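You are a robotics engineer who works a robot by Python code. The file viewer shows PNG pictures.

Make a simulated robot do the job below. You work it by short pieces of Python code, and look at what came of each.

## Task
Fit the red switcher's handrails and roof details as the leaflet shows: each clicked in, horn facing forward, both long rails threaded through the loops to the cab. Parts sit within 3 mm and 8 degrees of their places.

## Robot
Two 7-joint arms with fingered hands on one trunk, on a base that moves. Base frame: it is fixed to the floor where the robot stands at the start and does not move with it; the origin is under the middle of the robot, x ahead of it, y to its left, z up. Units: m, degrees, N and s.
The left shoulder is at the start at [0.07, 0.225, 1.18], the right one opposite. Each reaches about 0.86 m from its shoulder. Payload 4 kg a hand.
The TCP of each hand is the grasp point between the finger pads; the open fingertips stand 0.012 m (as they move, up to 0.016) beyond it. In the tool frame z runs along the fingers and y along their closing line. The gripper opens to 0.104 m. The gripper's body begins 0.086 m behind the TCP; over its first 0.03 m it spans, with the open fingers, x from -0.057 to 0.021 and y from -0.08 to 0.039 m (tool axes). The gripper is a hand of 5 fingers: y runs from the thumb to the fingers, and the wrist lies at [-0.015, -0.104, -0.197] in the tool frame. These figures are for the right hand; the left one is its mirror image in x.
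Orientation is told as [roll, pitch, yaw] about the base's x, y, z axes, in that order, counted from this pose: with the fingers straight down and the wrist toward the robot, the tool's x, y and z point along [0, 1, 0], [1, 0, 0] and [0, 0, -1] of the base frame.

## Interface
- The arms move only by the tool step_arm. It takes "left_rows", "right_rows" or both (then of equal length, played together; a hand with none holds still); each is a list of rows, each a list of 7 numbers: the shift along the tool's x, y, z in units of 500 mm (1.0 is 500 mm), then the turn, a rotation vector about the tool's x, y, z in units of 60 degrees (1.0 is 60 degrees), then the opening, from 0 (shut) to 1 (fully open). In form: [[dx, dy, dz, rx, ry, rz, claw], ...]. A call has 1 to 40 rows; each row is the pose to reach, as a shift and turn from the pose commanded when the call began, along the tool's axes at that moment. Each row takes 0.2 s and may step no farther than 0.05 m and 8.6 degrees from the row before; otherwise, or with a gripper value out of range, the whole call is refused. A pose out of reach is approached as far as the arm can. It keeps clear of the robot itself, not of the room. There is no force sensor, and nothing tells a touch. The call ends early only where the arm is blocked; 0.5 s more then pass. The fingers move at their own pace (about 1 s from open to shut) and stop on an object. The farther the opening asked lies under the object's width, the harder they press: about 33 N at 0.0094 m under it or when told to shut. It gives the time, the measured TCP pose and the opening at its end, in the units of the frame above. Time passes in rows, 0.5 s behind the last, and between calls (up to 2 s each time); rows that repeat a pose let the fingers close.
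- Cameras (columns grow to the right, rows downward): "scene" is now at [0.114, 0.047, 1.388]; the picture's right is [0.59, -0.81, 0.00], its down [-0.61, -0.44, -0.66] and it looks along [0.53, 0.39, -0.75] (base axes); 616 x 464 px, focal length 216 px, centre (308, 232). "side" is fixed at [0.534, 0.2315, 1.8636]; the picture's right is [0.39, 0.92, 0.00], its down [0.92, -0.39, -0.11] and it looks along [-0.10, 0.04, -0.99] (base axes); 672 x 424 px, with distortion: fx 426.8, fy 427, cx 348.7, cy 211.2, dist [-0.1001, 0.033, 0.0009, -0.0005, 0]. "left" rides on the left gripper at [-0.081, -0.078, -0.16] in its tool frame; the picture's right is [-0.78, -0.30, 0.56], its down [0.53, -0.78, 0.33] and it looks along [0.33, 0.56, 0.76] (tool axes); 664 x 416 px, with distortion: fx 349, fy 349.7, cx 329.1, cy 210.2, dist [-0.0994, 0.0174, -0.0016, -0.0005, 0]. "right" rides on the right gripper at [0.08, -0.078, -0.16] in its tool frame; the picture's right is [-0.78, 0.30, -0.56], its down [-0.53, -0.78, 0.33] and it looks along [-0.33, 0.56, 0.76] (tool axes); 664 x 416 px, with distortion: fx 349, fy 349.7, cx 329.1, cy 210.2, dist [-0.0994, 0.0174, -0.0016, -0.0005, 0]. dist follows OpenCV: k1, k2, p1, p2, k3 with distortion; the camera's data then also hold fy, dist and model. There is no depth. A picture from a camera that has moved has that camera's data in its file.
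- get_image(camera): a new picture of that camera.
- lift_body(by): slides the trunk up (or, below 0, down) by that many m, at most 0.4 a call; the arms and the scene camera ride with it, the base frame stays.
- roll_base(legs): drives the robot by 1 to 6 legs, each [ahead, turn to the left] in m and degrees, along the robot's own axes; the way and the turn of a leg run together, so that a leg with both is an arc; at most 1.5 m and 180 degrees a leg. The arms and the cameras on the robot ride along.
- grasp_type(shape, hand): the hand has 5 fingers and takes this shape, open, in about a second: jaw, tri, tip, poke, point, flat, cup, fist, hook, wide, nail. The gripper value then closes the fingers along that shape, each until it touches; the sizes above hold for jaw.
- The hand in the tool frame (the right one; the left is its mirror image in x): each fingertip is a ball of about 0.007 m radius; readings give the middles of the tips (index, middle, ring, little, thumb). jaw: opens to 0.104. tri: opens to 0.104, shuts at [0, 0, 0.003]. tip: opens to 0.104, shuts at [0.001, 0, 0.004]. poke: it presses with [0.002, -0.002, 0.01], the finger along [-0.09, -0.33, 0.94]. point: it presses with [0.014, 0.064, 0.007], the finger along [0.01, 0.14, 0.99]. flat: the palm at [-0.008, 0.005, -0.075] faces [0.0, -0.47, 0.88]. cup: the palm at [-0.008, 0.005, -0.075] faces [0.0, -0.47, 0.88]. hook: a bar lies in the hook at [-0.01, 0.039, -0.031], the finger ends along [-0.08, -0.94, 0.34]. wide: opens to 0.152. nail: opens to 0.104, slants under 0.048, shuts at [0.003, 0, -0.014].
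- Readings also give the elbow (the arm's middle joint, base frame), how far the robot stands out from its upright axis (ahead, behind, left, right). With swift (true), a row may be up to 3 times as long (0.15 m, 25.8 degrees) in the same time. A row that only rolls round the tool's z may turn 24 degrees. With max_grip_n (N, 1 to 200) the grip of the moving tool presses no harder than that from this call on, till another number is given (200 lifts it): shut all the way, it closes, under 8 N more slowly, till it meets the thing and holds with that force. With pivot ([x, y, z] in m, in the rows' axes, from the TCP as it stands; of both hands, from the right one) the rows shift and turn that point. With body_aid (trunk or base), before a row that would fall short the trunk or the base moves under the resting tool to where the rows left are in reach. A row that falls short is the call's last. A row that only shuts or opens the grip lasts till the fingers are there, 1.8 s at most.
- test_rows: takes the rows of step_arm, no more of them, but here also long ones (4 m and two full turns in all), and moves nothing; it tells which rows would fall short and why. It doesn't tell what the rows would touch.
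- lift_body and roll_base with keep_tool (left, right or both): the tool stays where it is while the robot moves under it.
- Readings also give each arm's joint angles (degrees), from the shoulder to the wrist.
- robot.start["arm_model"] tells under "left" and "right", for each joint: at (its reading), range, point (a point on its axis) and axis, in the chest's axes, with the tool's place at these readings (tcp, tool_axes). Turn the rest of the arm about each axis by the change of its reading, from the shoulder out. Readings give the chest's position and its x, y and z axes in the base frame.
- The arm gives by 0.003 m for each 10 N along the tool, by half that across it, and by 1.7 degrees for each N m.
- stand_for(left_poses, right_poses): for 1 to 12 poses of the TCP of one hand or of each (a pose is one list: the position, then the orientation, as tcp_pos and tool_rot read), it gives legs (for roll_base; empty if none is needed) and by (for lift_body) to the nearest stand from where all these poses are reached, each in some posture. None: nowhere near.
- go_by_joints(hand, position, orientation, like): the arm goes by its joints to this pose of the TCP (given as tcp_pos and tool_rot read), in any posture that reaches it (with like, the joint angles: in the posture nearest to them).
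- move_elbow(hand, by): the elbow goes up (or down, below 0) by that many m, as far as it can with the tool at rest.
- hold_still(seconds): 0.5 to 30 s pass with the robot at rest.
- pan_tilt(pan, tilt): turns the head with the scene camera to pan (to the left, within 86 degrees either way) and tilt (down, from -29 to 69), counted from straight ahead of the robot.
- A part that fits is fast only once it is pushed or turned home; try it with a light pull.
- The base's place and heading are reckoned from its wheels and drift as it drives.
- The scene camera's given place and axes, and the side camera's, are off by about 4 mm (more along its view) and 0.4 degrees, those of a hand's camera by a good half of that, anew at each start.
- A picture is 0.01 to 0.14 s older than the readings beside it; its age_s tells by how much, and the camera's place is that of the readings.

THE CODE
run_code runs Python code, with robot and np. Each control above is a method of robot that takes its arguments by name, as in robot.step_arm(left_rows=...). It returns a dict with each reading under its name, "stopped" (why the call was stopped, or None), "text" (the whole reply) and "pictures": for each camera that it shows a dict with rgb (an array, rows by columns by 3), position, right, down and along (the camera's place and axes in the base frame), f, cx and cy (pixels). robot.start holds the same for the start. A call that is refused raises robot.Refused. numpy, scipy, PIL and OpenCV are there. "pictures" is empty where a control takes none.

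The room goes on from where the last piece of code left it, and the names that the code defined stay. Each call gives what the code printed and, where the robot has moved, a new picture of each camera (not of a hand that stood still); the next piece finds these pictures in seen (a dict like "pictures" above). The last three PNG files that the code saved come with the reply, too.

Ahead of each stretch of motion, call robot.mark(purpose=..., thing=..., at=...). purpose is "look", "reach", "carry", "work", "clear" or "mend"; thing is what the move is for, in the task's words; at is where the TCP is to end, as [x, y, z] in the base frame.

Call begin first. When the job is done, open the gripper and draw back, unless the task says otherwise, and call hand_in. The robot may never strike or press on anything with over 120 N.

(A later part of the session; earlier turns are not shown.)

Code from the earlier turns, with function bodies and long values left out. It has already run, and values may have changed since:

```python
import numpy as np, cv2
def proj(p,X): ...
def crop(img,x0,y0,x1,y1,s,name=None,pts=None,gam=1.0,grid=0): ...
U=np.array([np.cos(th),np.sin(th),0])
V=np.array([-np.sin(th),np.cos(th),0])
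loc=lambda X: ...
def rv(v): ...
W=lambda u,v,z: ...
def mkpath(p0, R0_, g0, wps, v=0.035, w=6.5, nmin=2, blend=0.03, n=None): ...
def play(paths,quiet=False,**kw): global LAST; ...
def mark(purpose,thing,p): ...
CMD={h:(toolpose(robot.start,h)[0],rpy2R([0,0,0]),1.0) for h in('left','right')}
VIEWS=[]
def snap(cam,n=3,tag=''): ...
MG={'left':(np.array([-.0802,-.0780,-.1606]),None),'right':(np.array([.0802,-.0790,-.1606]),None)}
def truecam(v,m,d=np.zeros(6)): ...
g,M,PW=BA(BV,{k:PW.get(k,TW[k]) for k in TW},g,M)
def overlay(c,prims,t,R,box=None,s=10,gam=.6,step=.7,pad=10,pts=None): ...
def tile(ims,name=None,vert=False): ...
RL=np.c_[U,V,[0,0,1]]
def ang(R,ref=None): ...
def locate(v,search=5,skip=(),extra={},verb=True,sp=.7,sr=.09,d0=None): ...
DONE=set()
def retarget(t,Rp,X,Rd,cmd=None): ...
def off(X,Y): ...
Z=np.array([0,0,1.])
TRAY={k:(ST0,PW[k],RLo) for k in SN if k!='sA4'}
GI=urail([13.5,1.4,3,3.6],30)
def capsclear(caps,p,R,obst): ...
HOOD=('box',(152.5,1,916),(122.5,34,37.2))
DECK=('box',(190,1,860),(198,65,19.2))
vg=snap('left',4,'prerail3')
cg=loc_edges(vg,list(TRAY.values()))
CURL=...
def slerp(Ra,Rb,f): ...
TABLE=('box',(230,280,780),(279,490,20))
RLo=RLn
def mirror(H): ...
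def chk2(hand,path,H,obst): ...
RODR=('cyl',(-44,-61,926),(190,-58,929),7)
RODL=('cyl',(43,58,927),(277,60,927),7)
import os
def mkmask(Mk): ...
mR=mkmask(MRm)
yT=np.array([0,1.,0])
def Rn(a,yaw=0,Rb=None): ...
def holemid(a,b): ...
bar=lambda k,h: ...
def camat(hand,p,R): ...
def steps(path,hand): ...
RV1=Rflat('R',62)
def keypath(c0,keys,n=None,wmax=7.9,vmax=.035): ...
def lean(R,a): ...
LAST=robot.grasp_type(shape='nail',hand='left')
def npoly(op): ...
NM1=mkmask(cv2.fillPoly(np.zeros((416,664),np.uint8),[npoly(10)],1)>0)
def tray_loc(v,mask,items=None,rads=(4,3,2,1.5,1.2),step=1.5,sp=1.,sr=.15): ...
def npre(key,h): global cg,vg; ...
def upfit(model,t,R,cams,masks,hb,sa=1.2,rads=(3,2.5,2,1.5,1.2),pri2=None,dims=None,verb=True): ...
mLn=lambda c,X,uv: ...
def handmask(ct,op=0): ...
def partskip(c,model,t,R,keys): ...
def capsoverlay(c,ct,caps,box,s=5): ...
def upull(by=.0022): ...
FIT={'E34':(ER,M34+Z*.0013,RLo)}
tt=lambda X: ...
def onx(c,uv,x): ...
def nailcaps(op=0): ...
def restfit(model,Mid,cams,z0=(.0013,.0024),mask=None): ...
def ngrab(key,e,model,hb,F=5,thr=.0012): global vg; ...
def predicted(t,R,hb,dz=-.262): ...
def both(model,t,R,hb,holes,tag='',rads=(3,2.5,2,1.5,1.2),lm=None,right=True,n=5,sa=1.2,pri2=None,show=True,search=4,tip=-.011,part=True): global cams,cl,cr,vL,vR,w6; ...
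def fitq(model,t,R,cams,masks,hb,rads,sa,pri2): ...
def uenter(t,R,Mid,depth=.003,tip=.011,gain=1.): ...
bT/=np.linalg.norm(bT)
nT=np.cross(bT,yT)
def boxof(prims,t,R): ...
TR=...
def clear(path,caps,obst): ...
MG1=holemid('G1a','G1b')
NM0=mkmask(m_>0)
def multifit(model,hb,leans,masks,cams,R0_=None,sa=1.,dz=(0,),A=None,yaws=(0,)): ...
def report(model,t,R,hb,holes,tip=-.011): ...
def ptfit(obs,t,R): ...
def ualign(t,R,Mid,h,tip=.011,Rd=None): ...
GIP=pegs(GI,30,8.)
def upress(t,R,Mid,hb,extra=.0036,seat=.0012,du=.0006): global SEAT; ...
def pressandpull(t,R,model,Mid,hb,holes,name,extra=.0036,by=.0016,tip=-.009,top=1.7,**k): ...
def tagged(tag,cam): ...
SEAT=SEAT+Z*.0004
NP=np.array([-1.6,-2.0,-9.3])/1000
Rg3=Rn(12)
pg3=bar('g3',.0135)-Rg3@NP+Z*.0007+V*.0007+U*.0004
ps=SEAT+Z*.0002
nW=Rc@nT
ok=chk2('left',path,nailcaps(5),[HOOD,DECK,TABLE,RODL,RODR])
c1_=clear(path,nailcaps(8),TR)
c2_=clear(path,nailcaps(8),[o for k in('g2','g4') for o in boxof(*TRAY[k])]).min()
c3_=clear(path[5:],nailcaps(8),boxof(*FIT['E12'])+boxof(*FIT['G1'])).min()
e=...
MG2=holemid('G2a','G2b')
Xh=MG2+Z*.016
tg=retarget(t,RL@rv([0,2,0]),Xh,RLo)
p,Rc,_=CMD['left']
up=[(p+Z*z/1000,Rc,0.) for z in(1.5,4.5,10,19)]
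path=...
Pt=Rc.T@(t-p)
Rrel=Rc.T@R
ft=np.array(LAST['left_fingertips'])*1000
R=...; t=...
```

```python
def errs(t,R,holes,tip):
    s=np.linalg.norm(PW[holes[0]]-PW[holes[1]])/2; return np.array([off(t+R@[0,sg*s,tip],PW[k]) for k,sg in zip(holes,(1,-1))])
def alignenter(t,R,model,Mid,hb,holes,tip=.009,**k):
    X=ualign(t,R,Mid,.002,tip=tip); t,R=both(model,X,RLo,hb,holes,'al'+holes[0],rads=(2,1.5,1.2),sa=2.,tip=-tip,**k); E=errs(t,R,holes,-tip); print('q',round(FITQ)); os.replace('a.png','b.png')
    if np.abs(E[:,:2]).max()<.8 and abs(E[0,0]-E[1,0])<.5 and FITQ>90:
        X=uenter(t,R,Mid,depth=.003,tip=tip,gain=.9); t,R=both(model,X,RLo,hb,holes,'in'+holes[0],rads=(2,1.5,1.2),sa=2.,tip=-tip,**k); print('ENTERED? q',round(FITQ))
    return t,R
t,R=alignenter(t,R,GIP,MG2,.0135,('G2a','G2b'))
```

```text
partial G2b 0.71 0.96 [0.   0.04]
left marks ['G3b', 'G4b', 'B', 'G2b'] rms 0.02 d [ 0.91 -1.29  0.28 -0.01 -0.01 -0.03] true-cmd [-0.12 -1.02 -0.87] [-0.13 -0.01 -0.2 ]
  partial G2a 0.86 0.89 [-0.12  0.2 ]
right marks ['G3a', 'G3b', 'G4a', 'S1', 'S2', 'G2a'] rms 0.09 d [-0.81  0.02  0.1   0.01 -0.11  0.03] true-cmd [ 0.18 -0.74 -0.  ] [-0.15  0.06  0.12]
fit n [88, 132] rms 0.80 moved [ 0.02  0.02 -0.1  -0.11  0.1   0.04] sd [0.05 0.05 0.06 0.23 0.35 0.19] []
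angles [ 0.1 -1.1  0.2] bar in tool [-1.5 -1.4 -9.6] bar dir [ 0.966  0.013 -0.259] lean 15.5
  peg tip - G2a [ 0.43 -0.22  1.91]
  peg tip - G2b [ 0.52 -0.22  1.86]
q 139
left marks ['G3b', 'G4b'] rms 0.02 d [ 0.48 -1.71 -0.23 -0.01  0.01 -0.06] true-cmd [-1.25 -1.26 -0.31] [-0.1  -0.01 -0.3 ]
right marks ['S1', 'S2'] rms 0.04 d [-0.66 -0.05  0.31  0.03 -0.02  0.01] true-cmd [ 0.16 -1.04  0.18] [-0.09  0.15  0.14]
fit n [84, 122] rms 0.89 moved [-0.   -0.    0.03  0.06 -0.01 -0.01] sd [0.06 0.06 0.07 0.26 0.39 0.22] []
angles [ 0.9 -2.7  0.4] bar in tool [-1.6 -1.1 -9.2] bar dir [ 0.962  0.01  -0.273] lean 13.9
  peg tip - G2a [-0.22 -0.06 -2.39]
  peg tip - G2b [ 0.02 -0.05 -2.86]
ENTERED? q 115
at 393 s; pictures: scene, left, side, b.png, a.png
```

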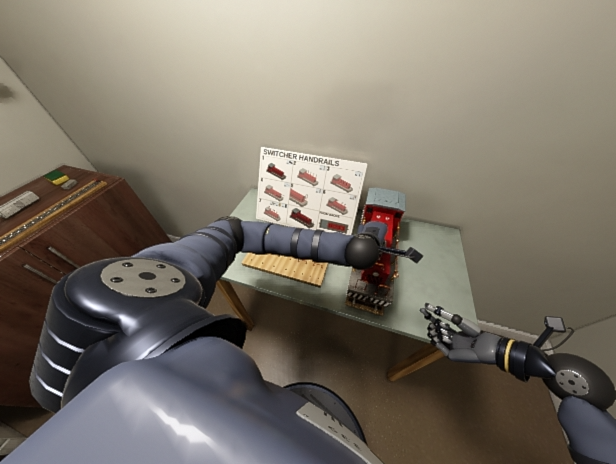

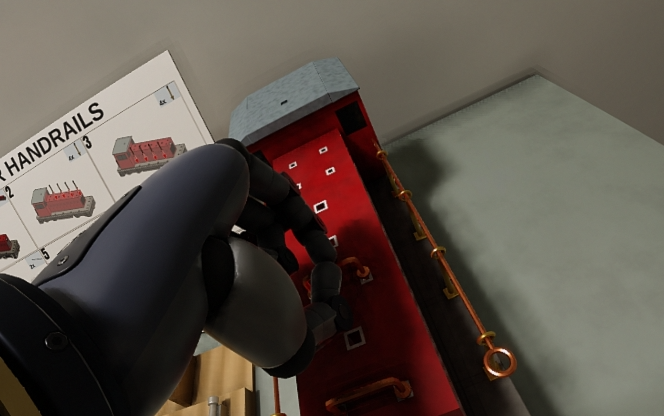

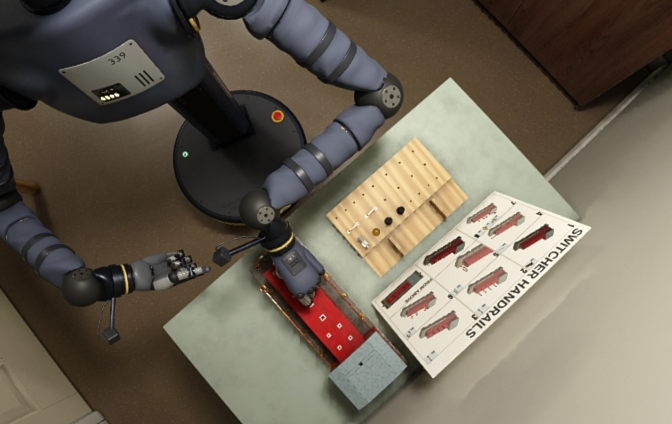

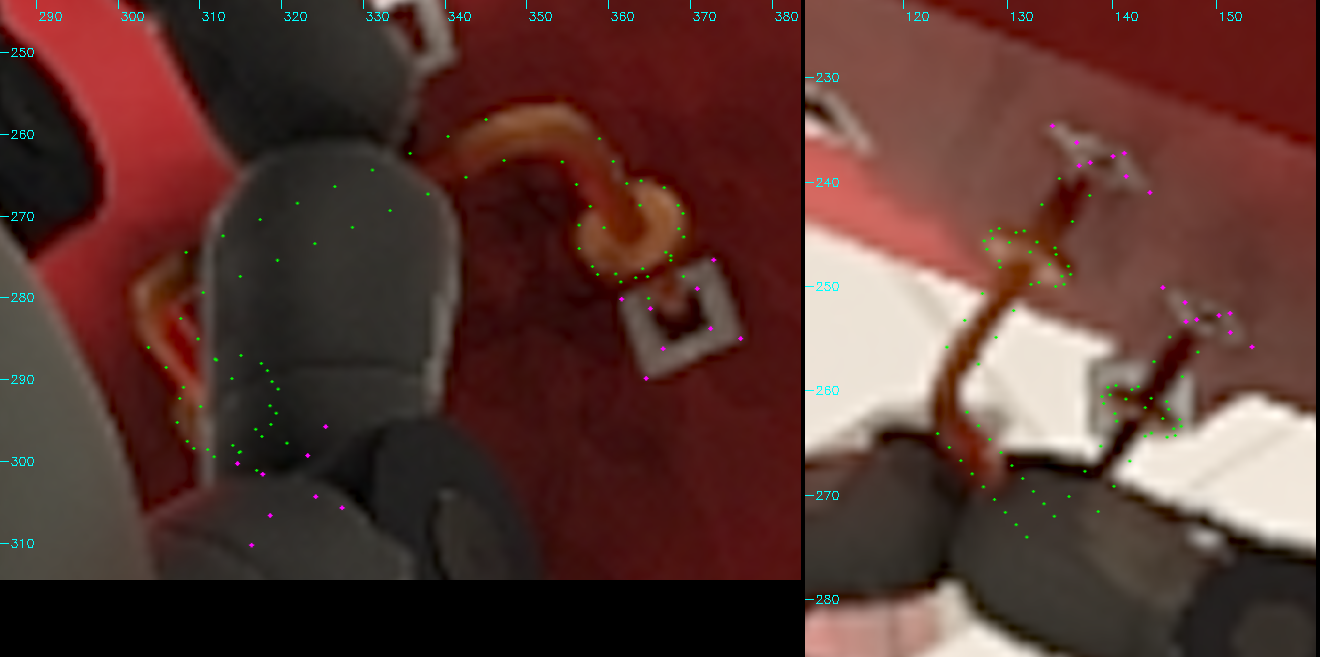

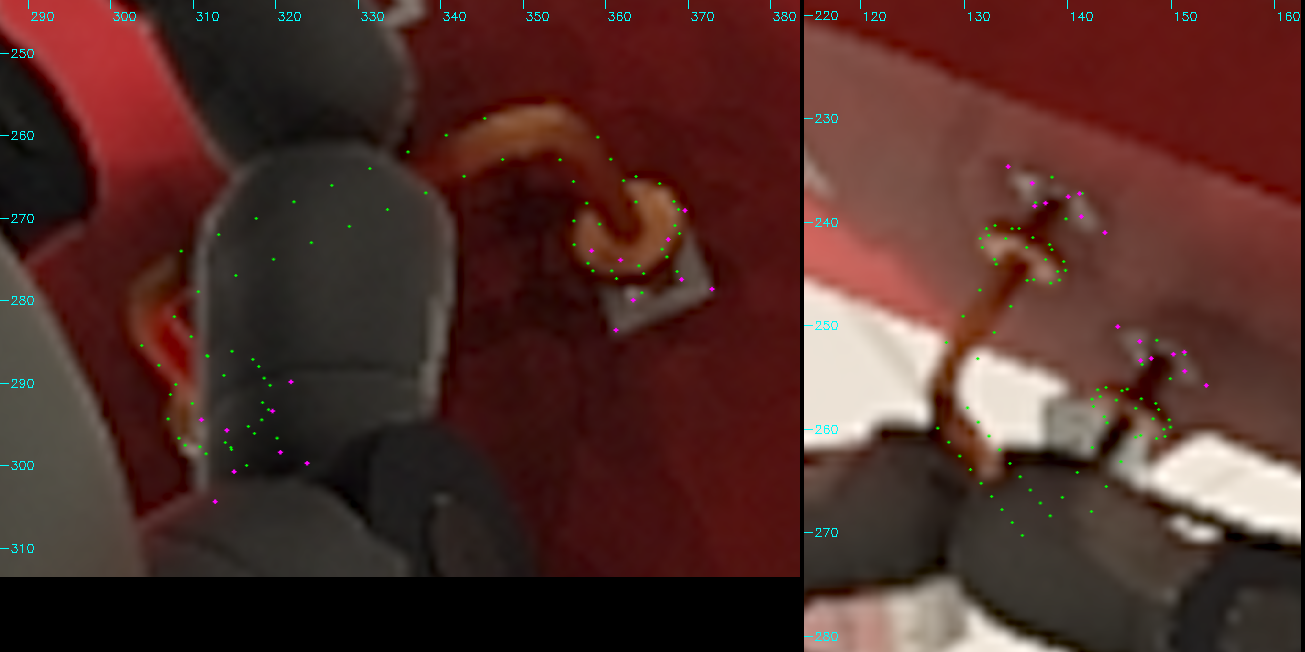

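```python
def pressandpull(t,R,model,Mid,hb,holes,name,extra=.0048,by=.0018,tip=-.009,top=2.1,du=.0004,**k):
    global SEAT
    mark('work',name+': press it home',CMD['left'][0]+Z*(Mid-t)[2])
    upress(t,R,Mid,hb,extra=extra,seat=.0014,du=du)
    t,R=both(model,Mid+Z*.0015,RLo,hb,holes,'pr'+holes[0],sa=2.5,part=False,rads=(2,1.5,1.2),tip=tip,**k); print('PRESSED',off(t,Mid),round(FITQ),(np.array(LAST['left_fingertips'])[[0,4]]*1000).round(1).tolist())
    os.replace('a.png','b.png')
    if off(t,Mid)[2]<top:
        mark('work','light pull on the '+name,SEAT+Z*by); upull(by)
        t,R=both(model,Mid+Z*.0015,RLo,hb,holes,'pl'+holes[0],sa=2.5,part=False,rads=(2,1.5,1.2),tip=tip,**k); print('PULLED',off(t,Mid),round(FITQ),(np.array(LAST['left_fingertips'])[[0,4]]*1000).round(1).tolist())
    return t,R
t,R=pressandpull(t,R,GI,MG2,.0135,('G2a','G2b'),'second grab iron')
```

```text
left marks ['G3b', 'G4b'] rms 0.02 d [ 0.88 -0.66  0.65 -0.   -0.01 -0.04] true-cmd [-0.61 -0.49  3.1 ] [-0.27 -0.2  -0.29]
right marks ['S1', 'S2'] rms 0.02 d [-0.39 -0.14 -0.26 -0.02  0.02  0.  ] true-cmd [ 0.16 -0.64  0.53] [-0.11  0.16  0.25]
angles [ 0.5 -1.4  1.3] bar in tool [ -2.6  -1.5 -11. ] bar dir [ 0.962 -0.005 -0.273] lean 15.5
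  peg tip - G2a [ 0.04  0.3  -7.14]
  peg tip - G2b [ 0.72  0.32 -7.37]
PRESSED [0.16 0.23 1.74] 111 [[-4.7, 4.8, -14.3], [-3.1, -8.4, -16.6]]
left marks ['G3b', 'G4b'] rms 0.01 d [ 0.16 -0.39 -0.14 -0.01  0.01 -0.01] true-cmd [-0.35 -0.46 -1.98] [-0.04  0.08 -0.21]
right marks ['S1', 'S2'] rms 0.02 d [ 0.16 -0.38 -0.56 -0.05  0.02 -0.06] true-cmd [ 0.5  -1.31  0.42] [-0.11  0.2   0.18]
angles [-0.  -1.   0.1] bar in tool [-2.2 -1.8 -9.6] bar dir [ 0.967  0.013 -0.255] lean 15.6
  peg tip - G2a [ 0.25  0.14 -7.15]
  peg tip - G2b [ 0.28  0.14 -7.14]
PULLED [0.11 0.14 1.85] 122 [[-5.4, 3.6, -13.9], [-2.6, -8.8, -15.6]]
at 395 s; pictures: scene, right, left, side, b.png, a.png
```

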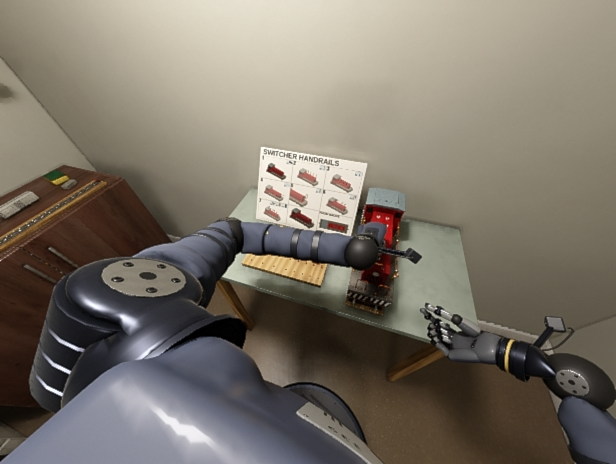

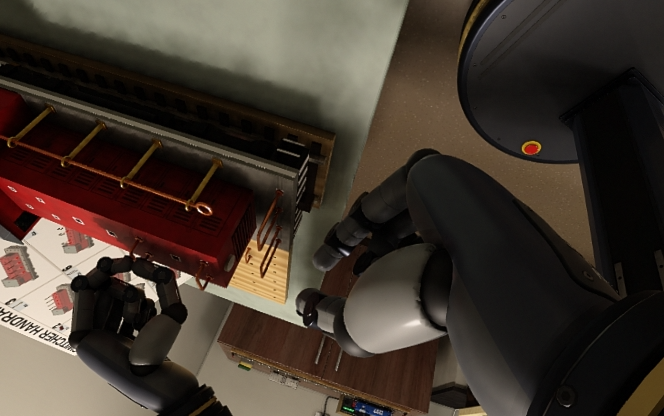

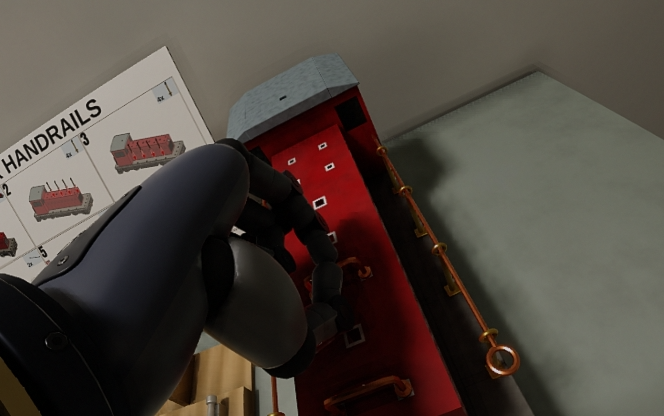

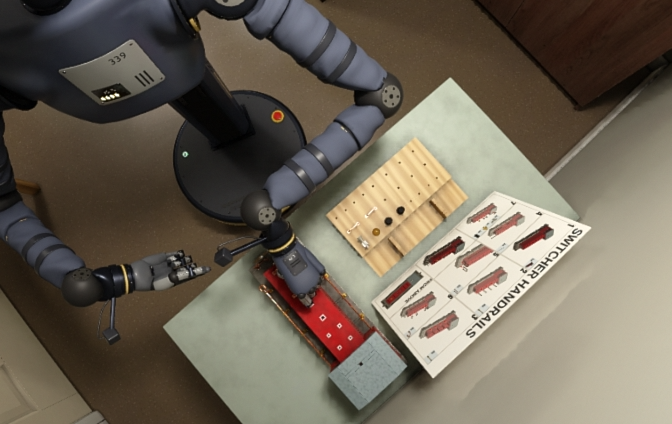

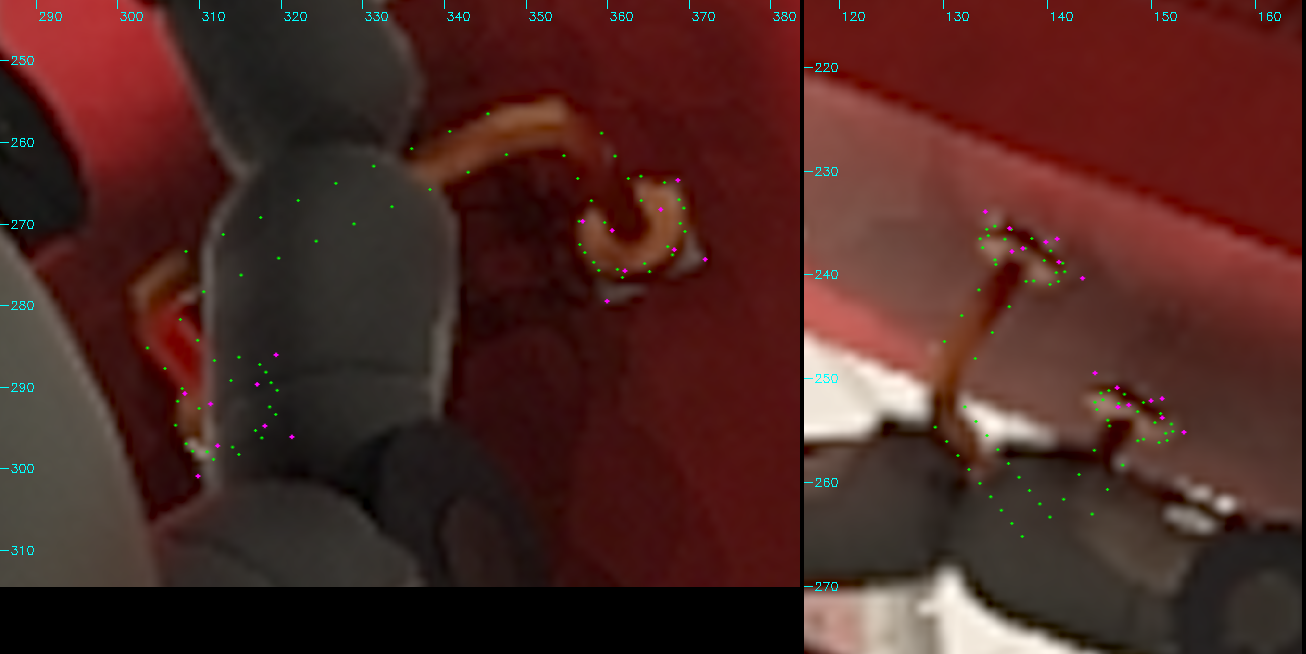

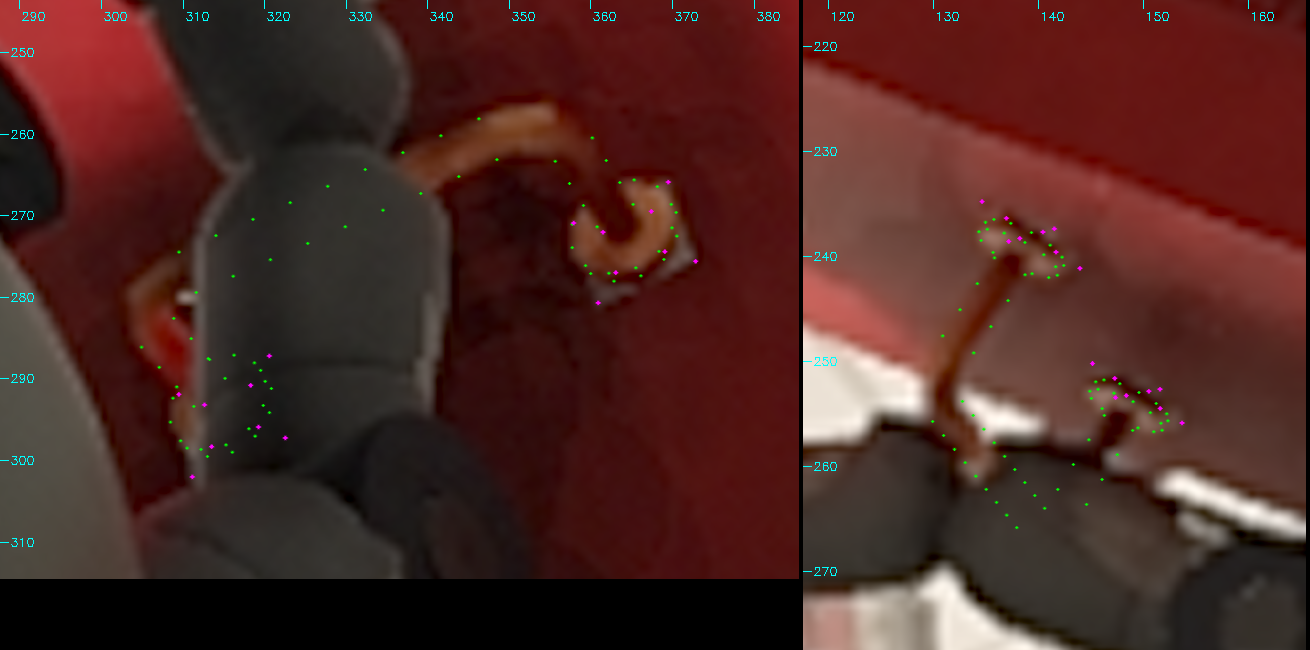

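```python
DONE.update(['G2a','G2b']); FIT['G2']=(GI,MG2+Z*.0015,RLo)
NAILF=dict(bT=bT.copy(),nT=nT.copy(),NP=NP.copy(),yT=yT.copy())
def tipcaps(op=0):
    A=lambda *a:np.array(a,float)
    I=[A(-1.7,7+op,3.8),A(-2,19.5+op*.85,-10),A(-4,29+op*.5,-33),A(-14,33,-82)]
    T=[A(0,-9.8-op,2.7),A(0,-20-op*.8,-19),A(2,-32-op*.4,-50),A(5,-30,-78),A(8,-35,-110)]
    return [(I[0],I[1],7.2),(I[1],I[2],7.4),(I[2],I[2],8),(I[2],I[3],9),(T[0],T[1],7.6),(T[1],T[2],8.5),(T[2],T[2],12),(T[2],T[3],17),(T[3],T[4],20)]+CURL
bP=np.array([.975,.085,-.2]); bP/=np.linalg.norm(bP); yP=np.array([0,1,0.])-bP*bP[1]; yP/=np.linalg.norm(yP); nP=np.cross(bP,yP); TP=np.array([-.9,-1.4,3.4])/1000
def Rtp(a,Rb=None):
    Rb=RL if Rb is None else Rb; a=np.radians(a); u,v,z=Rb.T
    return np.c_[v,np.cos(a)*u+np.sin(a)*z,np.sin(a)*u-np.cos(a)*z]@np.c_[bP,yP,nP].T
CAB=[('box',(330,1,930),(54.5,65,50)),('box',(330,1,984.7),(57.3,67,4.7))]
MG4=holemid('G4a','G4b'); MG3=holemid('G3a','G3b')
for a in(20,25,30,35,40,45,50):
    R_=Rtp(a,RLo); p_=MG4+Z*.0147-R_@TP; print(a,[capsclear(tipcaps(op),p_,R_,[HOOD]+CAB).round(1).tolist() for op in(0,3)],(loc(p_+R_@MG['left'][0])*1000).round())
Rg4=Rtp(38); pg4=bar('g2',.0135)-Rg4@TP+Z*.0005+V*.0005+U*.0004; ph4=pg4-Rg4@nP*.055+Z*.04
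p,Rc,_=CMD['left']; ps=SEAT+Z*.0002; nW=Rc@nT
path=[(ps,Rc,0.),(ps,Rc,.085),(ps,Rc,.085)]+mkpath(ps,Rc,.085,[(ps-nW*.028,Rc,.085),(ps-nW*.032+V*.09-U*.02,slerp(Rc,Rg4,.5),.3),(ph4,Rg4,.6)],v=.034,blend=[.012,.05])
ok=chk2('left',path,nailcaps(5),[HOOD,DECK,TABLE,RODL,RODR]); print(steps(path,'left'),clear(path[5:],nailcaps(20),boxof(*FIT['G1'])+boxof(*FIT['G2'])+boxof(*FIT['E12'])).min(),capsclear(tipcaps(52),ph4,Rg4,TR+[HOOD,DECK]).round(),loc(ph4)*1000)
PV2=W(45,-130,985); pathR=mkpath(*CMD['right'],[(PV2,RV1,CMD['right'][2])],n=len(path)-3); chk2('right',pathR,mirror(tipcaps(8)),[HOOD,DECK,TABLE,RODR])
c=camat('right',PV2,RV1); print({k:q.round().astype(int).tolist() for k,q in zip(['B','S1','S2','G3b','G4b','H'],proj(c,[PW[k] for k in['B','S1','S2','G3b','G4b','H']]))},proj(c,PW['H']+Z*.03))
```

```text
20 [[4.7, 4.0, -1.2], [3.6, 2.0, -3.6]] [ 123.  -52. 1109.]
25 [[4.0, 5.6, 0.5], [2.7, 3.6, -1.7]] [ 112.  -52. 1097.]
30 [[3.3, 7.2, 2.4], [1.8, 5.2, 0.4]] [ 101.  -52. 1085.]
35 [[2.7, 8.6, 4.4], [0.9, 6.5, 2.7]] [  91.  -52. 1071.]
40 [[2.0, 9.8, 6.5], [0.1, 7.6, 4.7]] [  83.  -52. 1057.]
45 [[1.5, 10.5, 8.0], [-0.6, 8.4, 5.9]] [  76.  -52. 1041.]
50 [[0.9, 11.0, 8.9], [-1.4, 9.1, 6.7]] [  70.  -52. 1026.]
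left 14 q min [ 21.  36. -79. 115. -46. -86.  92.] max [ 46.  64. -68. 132.   3. -80. 120.] end [ 21.  64. -79. 129. -46. -80. 120.] elbow [0.13 0.51 1.12] lowest elbow 1.08
  min clear [  9.  83. 109.  52.  60.]
   every row is in reach
(np.float64(28.268533876121683), np.float64(3.109165981636626)) 14.0 [ 55. 100.  94.  92. 139. 104.] [ 42.44888833 183.14208879 921.46636229]
right 11 q min [  11.   26.  -29.   95. -103.   68.  -52.] max [  28.   36.  -25.  115. -103.   72.  -48.] end [  28.   26.  -29.   95. -103.   72.  -52.] elbow [ 0.23 -0.36  1.02] lowest elbow 1.01
  min clear [ 86.  95. 133.  52.]
   every row is in reach
{'B': [285, 289], 'S1': [217, 265], 'S2': [180, 251], 'G3b': [142, 231], 'G4b': [111, 220], 'H': [53, 242]} [[ 31.35125693 268.54967437]]
at 395 s; pictures: scene, side
```

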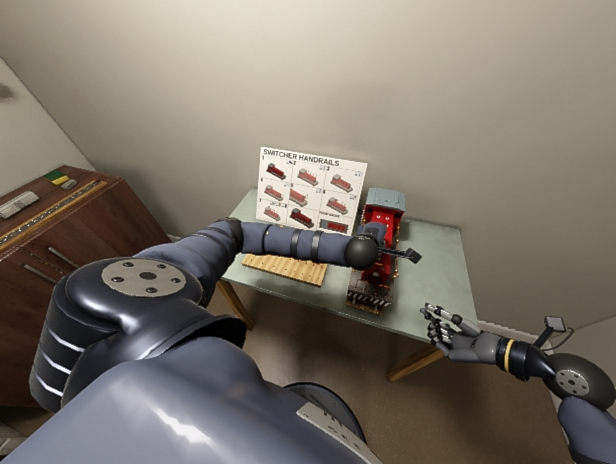

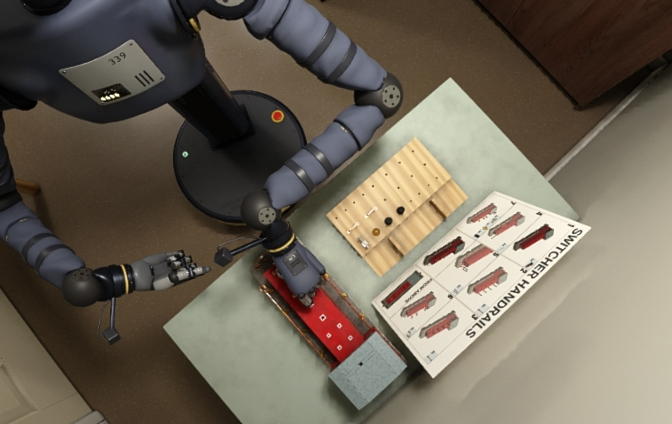

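```python
Rg4=Rtp(32); pg4=bar('g2',.0135)-Rg4@TP+Z*.0005+V*.0005+U*.0004; ph4=pg4-Rg4@nP*.055+Z*.04
path=[(ps,Rc,0.),(ps,Rc,.085),(ps,Rc,.085)]+mkpath(ps,Rc,.085,[(ps-nW*.028,Rc,.085),(ps-nW*.032+V*.09-U*.02,slerp(Rc,Rg4,.5),.3),(ph4,Rg4,.6)],v=.034,blend=[.012,.05])
pathR=mkpath(*CMD['right'],[(PV2,RV1,CMD['right'][2])],n=len(path)-3)
mark('clear','fitted grab iron',ps-nW*.028); r=play({'left':path[:3]},quiet=True)
mark('reach','third grab iron',pg4); r=play({'left':path[3:],'right':pathR})
LAST=robot.grasp_type(shape='tip',hand='left'); CMD['left']=(ph4,Rg4,1.)
vT3=snap('left',8,'tray3'); cT3=tray_loc(vT3,lambda uv:uv[:,0]<0,items=[TRAY['g2']]); 
vR=snap('right',10,'afterG2'); cr=locate(vR,search=4,sp=1.2,sr=.2); w6=vR
for k in('G1','G2'): t,R=restfit(GI,FIT[k][1]-Z*.0015,[cr],mask=mR)
tile([overlay(cr,GI,t,R,s=12,step=2.5,pad=12),overlay(cT3,*TRAY['g2'],s=7,step=2.5,pad=12)],'b.png')
```

```text
left t 399.4 uvz [ 46.8 182.9 924. ] err [-0.7 -0.3 -0.8] [-0.15  0.06  0.01] w 0.0618 q [23, 66, -76, 131, -36, -77, 117]
right t 399.4 uvz [  44.2 -130.2  985.1] err [-0.8 -0.2  0.1] [-0.08  0.18  0.45] w 0.0112 q [28, 27, -30, 95, -102, 72, -52]
edges 76 rms 0.58 d [ 0.12 -1.1  -0.32 -0.03  0.01 -0.03] true-cmd [-0.37 -1.17 -1.14]
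right marks ['G3b', 'B', 'S1', 'S2'] rms 0.03 d [ 0.77  0.35 -0.4  -0.   -0.07  0.01] true-cmd [-0.34 -0.9  -0.61] [-0.15  0.11  0.31]
Traceback (most recent call last):
  File "code267", line 9, in <module>
    for k in('G1','G2'): t,R=restfit(GI,FIT[k][1]-Z*.0015,[cr],mask=mR)
                             ~~~~~~~^^^^^^^^^^^^^^^^^^^^^^^^^^^^^^^^^^^
  File "code241", line 14, in restfit
    t,R,_=fitpart(cams,model,Mid+Z*z,RLo,rads=(1.8,1.5,1.2),verb=False,step=.6,hide=lambda ic,c,X,uv,P,I:bodyhide(c,X)|(False if mask is None else mask(uv)),prior=lambda a,b:np.r_[(a-Mid)[:2]*1000/.15,ang(b,RLo)/1.5]); print('  rest',off(t,Mid),ang(R,RLo).round(1),round(FITQ))
          ~~~~~~~^^^^^^^^^^^^^^^^^^^^^^^^^^^^^^^^^^^^^^^^^^^^^^^^^^^^^^^^^^^^^^^^^^^^^^^^^^^^^^^^^^^^^^^^^^^^^^^^^^^^^^^^^^^^^^^^^^^^^^^^^^^^^^^^^^^^^^^^^^^^^^^^^^^^^^^^^^^^^^^^^^^^^^^^^^^^^^^^^^^^^^^^^^^^^^^^^^^^^^^^
ValueError: need at least one array to concatenate
at 407 s; pictures: scene, right, left, side
```

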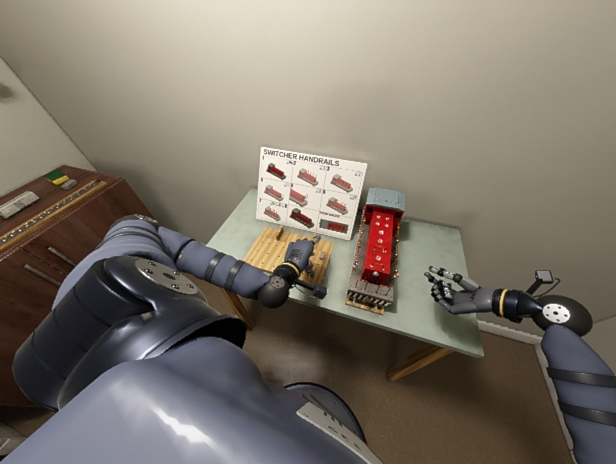

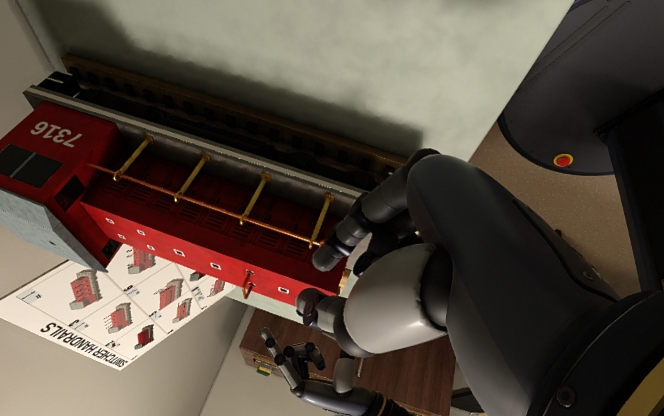

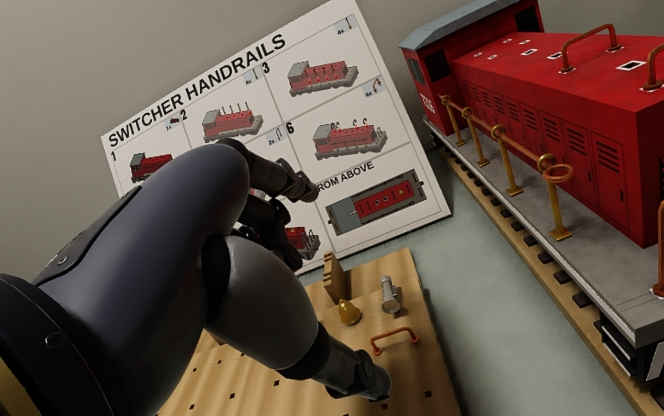

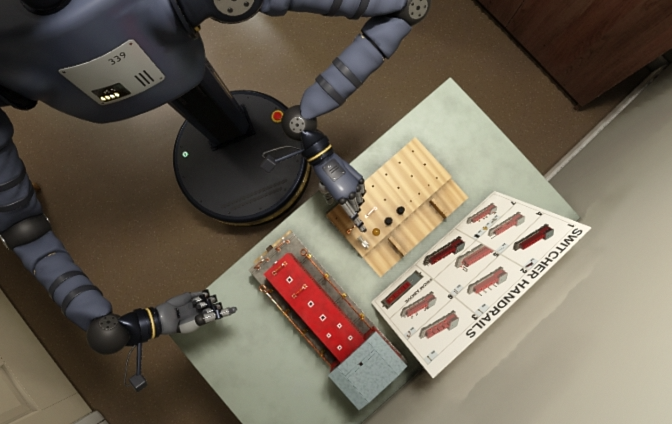

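```python
t,R=restfit(GI,MG2,[cr],mask=mR); cT3b=locate(dict(vT3),search=4,sp=1.2,sr=.2); restfit(GI,MG2,[cT3b])
NP=TP.copy()
def polymask(P,holes=()):
    m=cv2.fillPoly(np.zeros((416,664),np.uint8),[np.array(P,np.int32)],1)
    for h in holes: cv2.fillPoly(m,[np.array(h,np.int32)],0)
    return mkmask(m>0)
BASEP=[(310,358),(280,368),(203,337),(175,390),(158,416),(0,416),(0,270),(30,280),(150,170),(215,137),(245,137),(300,185)]
TM1=polymask(BASEP+[(325,215),(346,245),(345,262),(330,268),(325,275),(345,272),(362,285),(364,305),(356,325),(330,335)])
def npre(key,h,mask=None,model=None):
    global vg,cg
    vg=snap('left',6,'pre'+key); cg=tray_loc(vg,NM1 if mask is None else mask); X=bar(key,h); ft=np.array(LAST['left_fingertips'])
    print('bar in tool',(cg['tR'].T@(X-cg['tp'])*1000).round(2),'tips',(ft[[0,4]]*1000).round(1).tolist())
    tile([overlay(cg,*TRAY[key],box=(290,215,410,335),s=6.5,step=2,pts=proj(cg,[cg['tp']+cg['tR']@x for x in(NP,ft[0],ft[4])]))],'a.png')
    return X-(cg['tp']+cg['tR']@NP)
pg4=bar('g2',.0135)-Rg4@TP+Z*.0009+V*.0009+U*.0004
path=mkpath(ph4,Rg4,1.,[(pg4-Rg4@nP*.03,Rg4,.1),(pg4,Rg4,.1)],v=.016,blend=.02); path=[(a,b,.1) for a,b,_ in path]; path=[(ph4+(path[0][0]-ph4)*.3,Rg4,.1)]+path; print(len(path))
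r=play({'left':path},max_grip_n=200); e=npre('g2',.0135,TM1)
```

```text
rest [-0.04  0.    0.79] [-1.7  1.6  0.1] 127
  rest [-0.02  0.    0.86] [-1.6  1.2  0.2] 126
left marks ['G4a', 'G4b', 'B', 'S2'] rms 0.08 d [ 0.54 -0.72 -0.15  0.03  0.   -0.01] true-cmd [ 0.14 -0.93 -0.96] [-0.02  0.17  0.03]
  rest [0.09 0.01 1.55] [ 0.2 -1.2  0.4] 134
  rest [ 0.09 -0.    1.56] [ 0.2 -1.1  0.4] 134
9
left t 411.0 uvz [ 77.3 184.4 838.2] err [ 0.6  0.8 -0.4] [-0.23  0.05 -0.04] w 0.0086 q [22, 58, -78, 112, -42, -69, 126]
edges 35 rms 0.56 d [ 0.2  -1.27 -0.77 -0.   -0.    0.  ] true-cmd [ 0.5  -1.04 -1.29]
bar in tool [-0.86 -1.94  2.58] tips [[-1.0, 11.8, 4.1], [-0.7, -13.0, 2.3]]
at 411 s; pictures: scene, left, side, a.png
```

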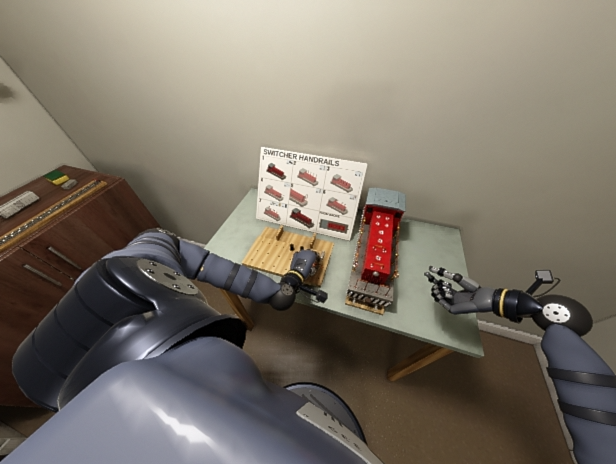

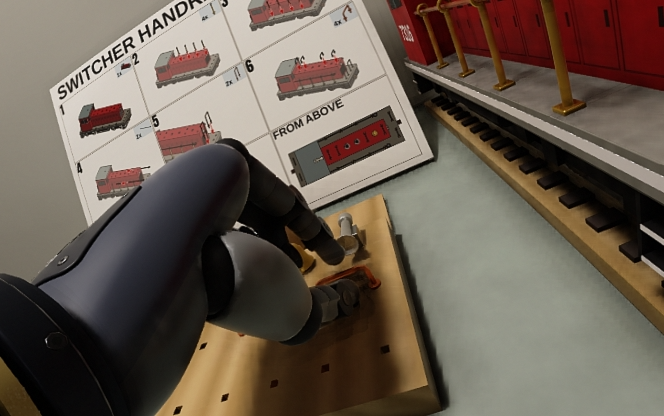

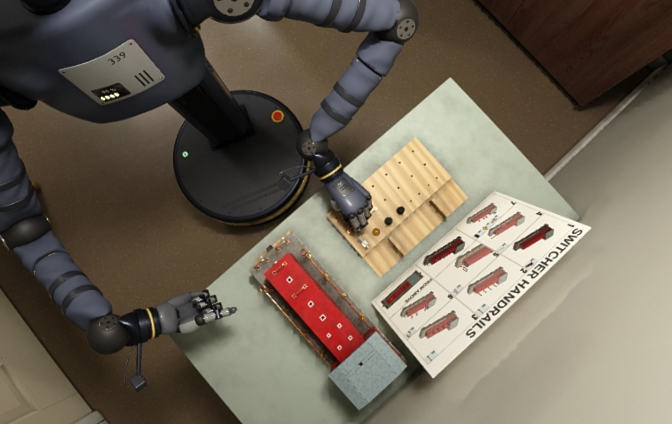

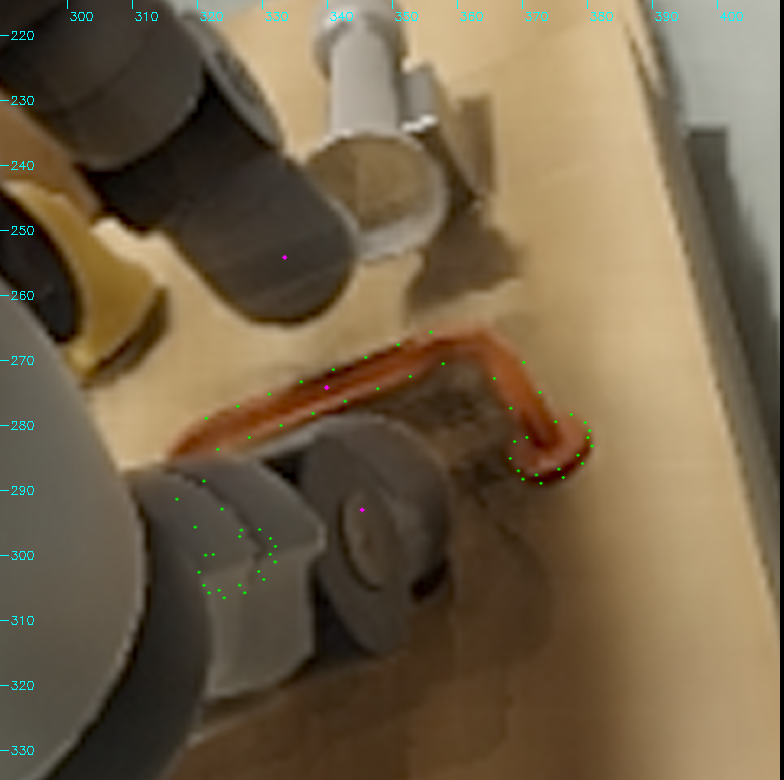

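```python
TM0=polymask(BASEP+[(325,215),(340,240),(349,258),(347,270),(355,282),(356,298),(350,312),(330,325)])
mLn=lambda c,X,uv:TM0(uv)
def ngrab(key,e,model,hb,F=5,thr=.0012,mask=None):
    mask=NM0 if mask is None else mask
    p,R,g_=CMD['left']; mv=np.linalg.norm(e)>thr; p1=p+(e*.8 if mv else 0)
    play({'left':([(p1,R,g_)] if mv else [])+[(p1,R,0.),(p1,R,0.)]},max_grip_n=F,quiet=True); ft=np.array(LAST['left_fingertips'])*1000; print('tips',ft[[0,4]].round(1).tolist(),'apart %.1f'%np.linalg.norm(ft[0]-ft[4]))
    T=TRAY.pop(key); v=snap('left',5,'shut'+key); c=tray_loc(v,mask,items=list(TRAY.values())+[T])
    t,Rp=upfit(model,T[1],T[2],[c],[lambda c,X,uv:mask(uv)],hb,pri2=lambda t,R:np.r_[(t-T[1])*1000/.4,ang(R,T[2])/[1,3,1]]); print('moved in the tray',off(t,T[1]))
    tile([overlay(c,model,t,Rp,box=(290,215,410,335),s=6.5,step=2)],'b.png'); return t,Rp
t,R=ngrab('g2',e,GI,.0135,F=4,thr=.0005,mask=TM0)
```

```text
tips [[-1.7, 4.0, 3.3], [0.0, -10.1, 3.0]] apart 14.2
edges 34 rms 0.58 d [ 0.16 -0.56 -0.25 -0.   -0.    0.  ] true-cmd [-0.08 -1.59 -0.38]
fit n [65] rms 0.60 moved [-0.07 -0.03  0.09 -0.19 -0.12 -0.43] sd [0.28 0.17 0.26 0.67 0.71 0.85] []
angles [-0.2 -0.  -0.9] bar in tool [-0.1 -1.5  4. ] bar dir [ 0.977  0.091 -0.194] lean 31.7
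moved in the tray [-0.08 -0.01  0.09]
at 412 s; pictures: scene, left, side, b.png
```

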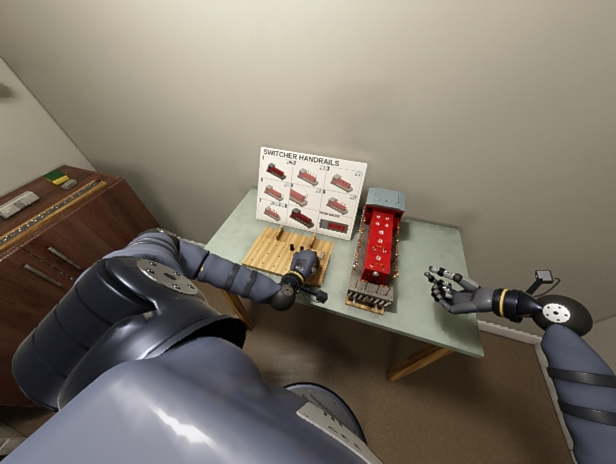

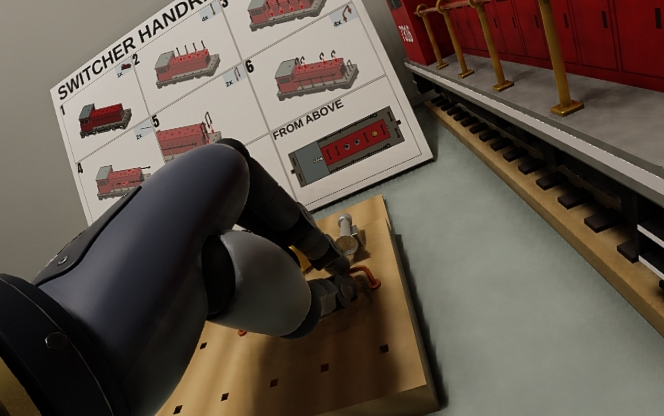

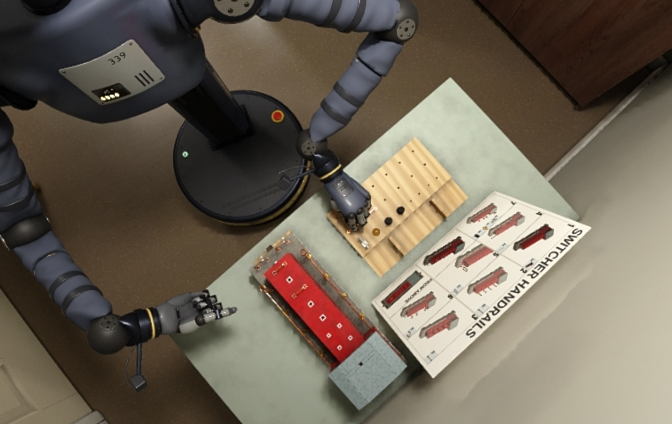

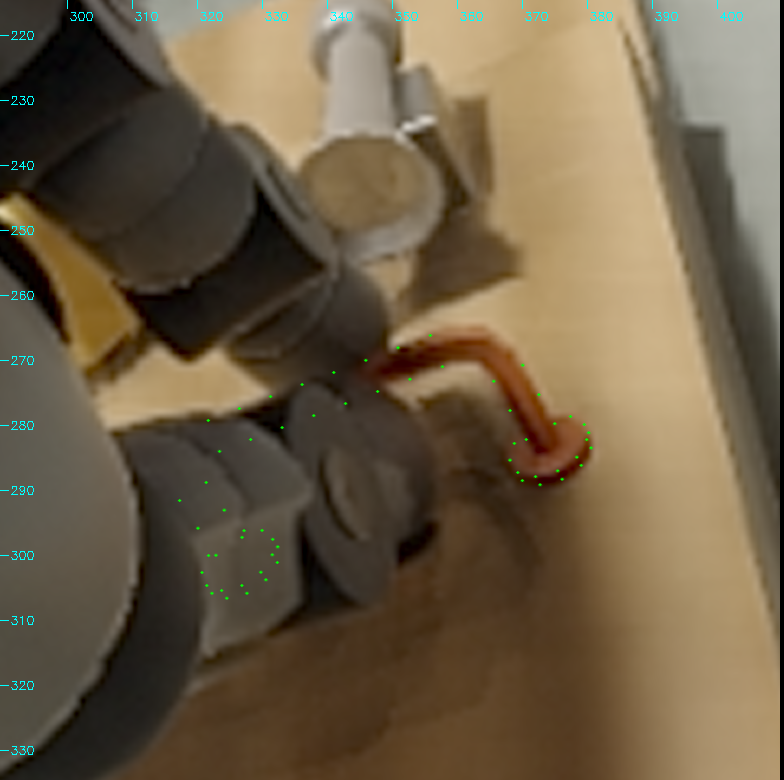

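```python
p,Rc,_=CMD['left']; Xh=MG4+Z*.016; mark('carry','third grab iron',retarget(t,R,MG4+Z*.0012,RLo)[0])
r=play({'left':[(p+Z*z/1000,Rc,0.) for z in(1.5,4.5,9,15,20)]})
v=snap('left',4,'liftg2'); c=truecam(v,M['left'],VIEWS[-2]['d']); v['c']=c
t1,R1=upfit(GIP,t+Z*.02,R,[c],[mLn],.0135,sa=.8,rads=(3,2.5,2,1.5,1.2),pri2=lambda a,b:ang(b,R)/[4,10,4]); print((np.array(LAST['left_fingertips'])[[0,4]]*1000).round(1).tolist())
tile([overlay(c,GIP,t1,R1,box=(310,235,400,325),s=8,step=2)],'a.png')
```

```text
left t 413.6 uvz [ 74.2 184.9 859.3] err [-1.8  1.2  0.4] [-0.07  0.16 -0.03] w 0.0 q [22, 60, -77, 116, -40, -70, 124]
fit n [52] rms 0.88 moved [  0.5    0.54  -0.1   -1.92 -11.66  -4.12] sd [0.75 0.38 0.53 1.35 1.25 2.07] []
angles [ -5.8 -10.5  -5. ] bar in tool [ 0.2 -2.4  3.8] bar dir [ 0.991  0.112 -0.077] lean 21.9
[[-1.7, 4.0, 3.3], [0.0, -10.1, 3.0]]
at 414 s; pictures: scene, left, side, a.png
```

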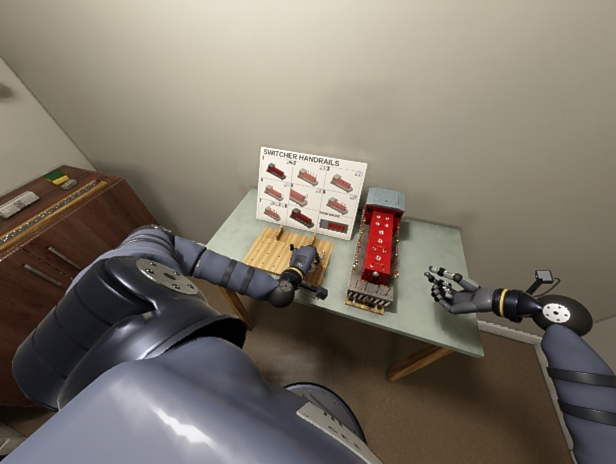

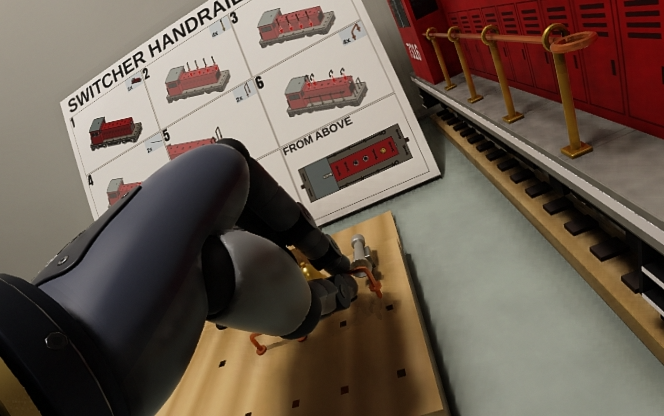

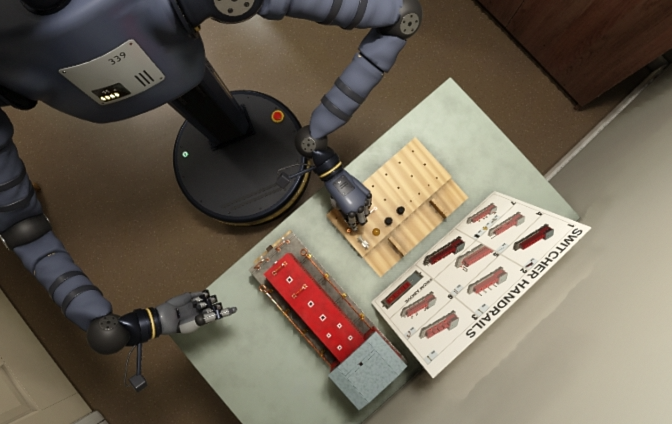

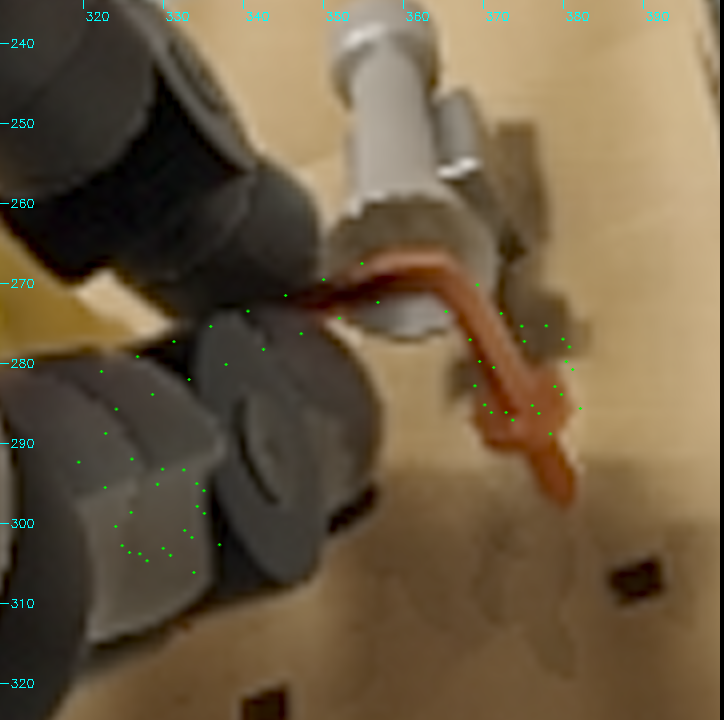

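```python
v2=snap('left',4,'liftg2b'); c2=truecam(v2,M['left'],VIEWS[-3]['d']); v2['c']=c2; print(v2['r']['time_s'] if 'time_s' in v2['r'] else '')
B_=t+Z*.02+R@[0,0,.0135]
for cc in(c,c2):
    R0_=R@rv([0,5,0]); t1,R1=upfit(GIP,B_-R0_@[0,0,.0135],R0_,[cc],[mLn],.0135,sa=.8,rads=(1.8,1.5,1.2),pri2=lambda a,b:ang(b,R0_)/[4,10,4])
tile([overlay(cc,GIP,t1,R1,box=(340,255,395,305),s=11,step=2) for cc in(c,c2)],'a.png')
```

```text
fit n [47] rms 0.81 moved [-2.48 -0.96  1.74 -2.8   6.86 -1.52] sd [0.67 0.35 0.46 1.03 1.3  2.42] []
angles [-0.6 12.4 -2.4] bar in tool [-1.9 -0.8  3.1] bar dir [ 0.979  0.106 -0.172] lean 44.1
fit n [46] rms 0.79 moved [-2.37 -0.8   1.65 -2.33  6.6  -0.68] sd [0.67 0.35 0.46 1.04 1.34 2.45] []
angles [-0.2 11.9 -1.6] bar in tool [-1.9 -0.8  3.1] bar dir [ 0.978  0.098 -0.185] lean 43.6
at 414 s; pictures: a.png
```

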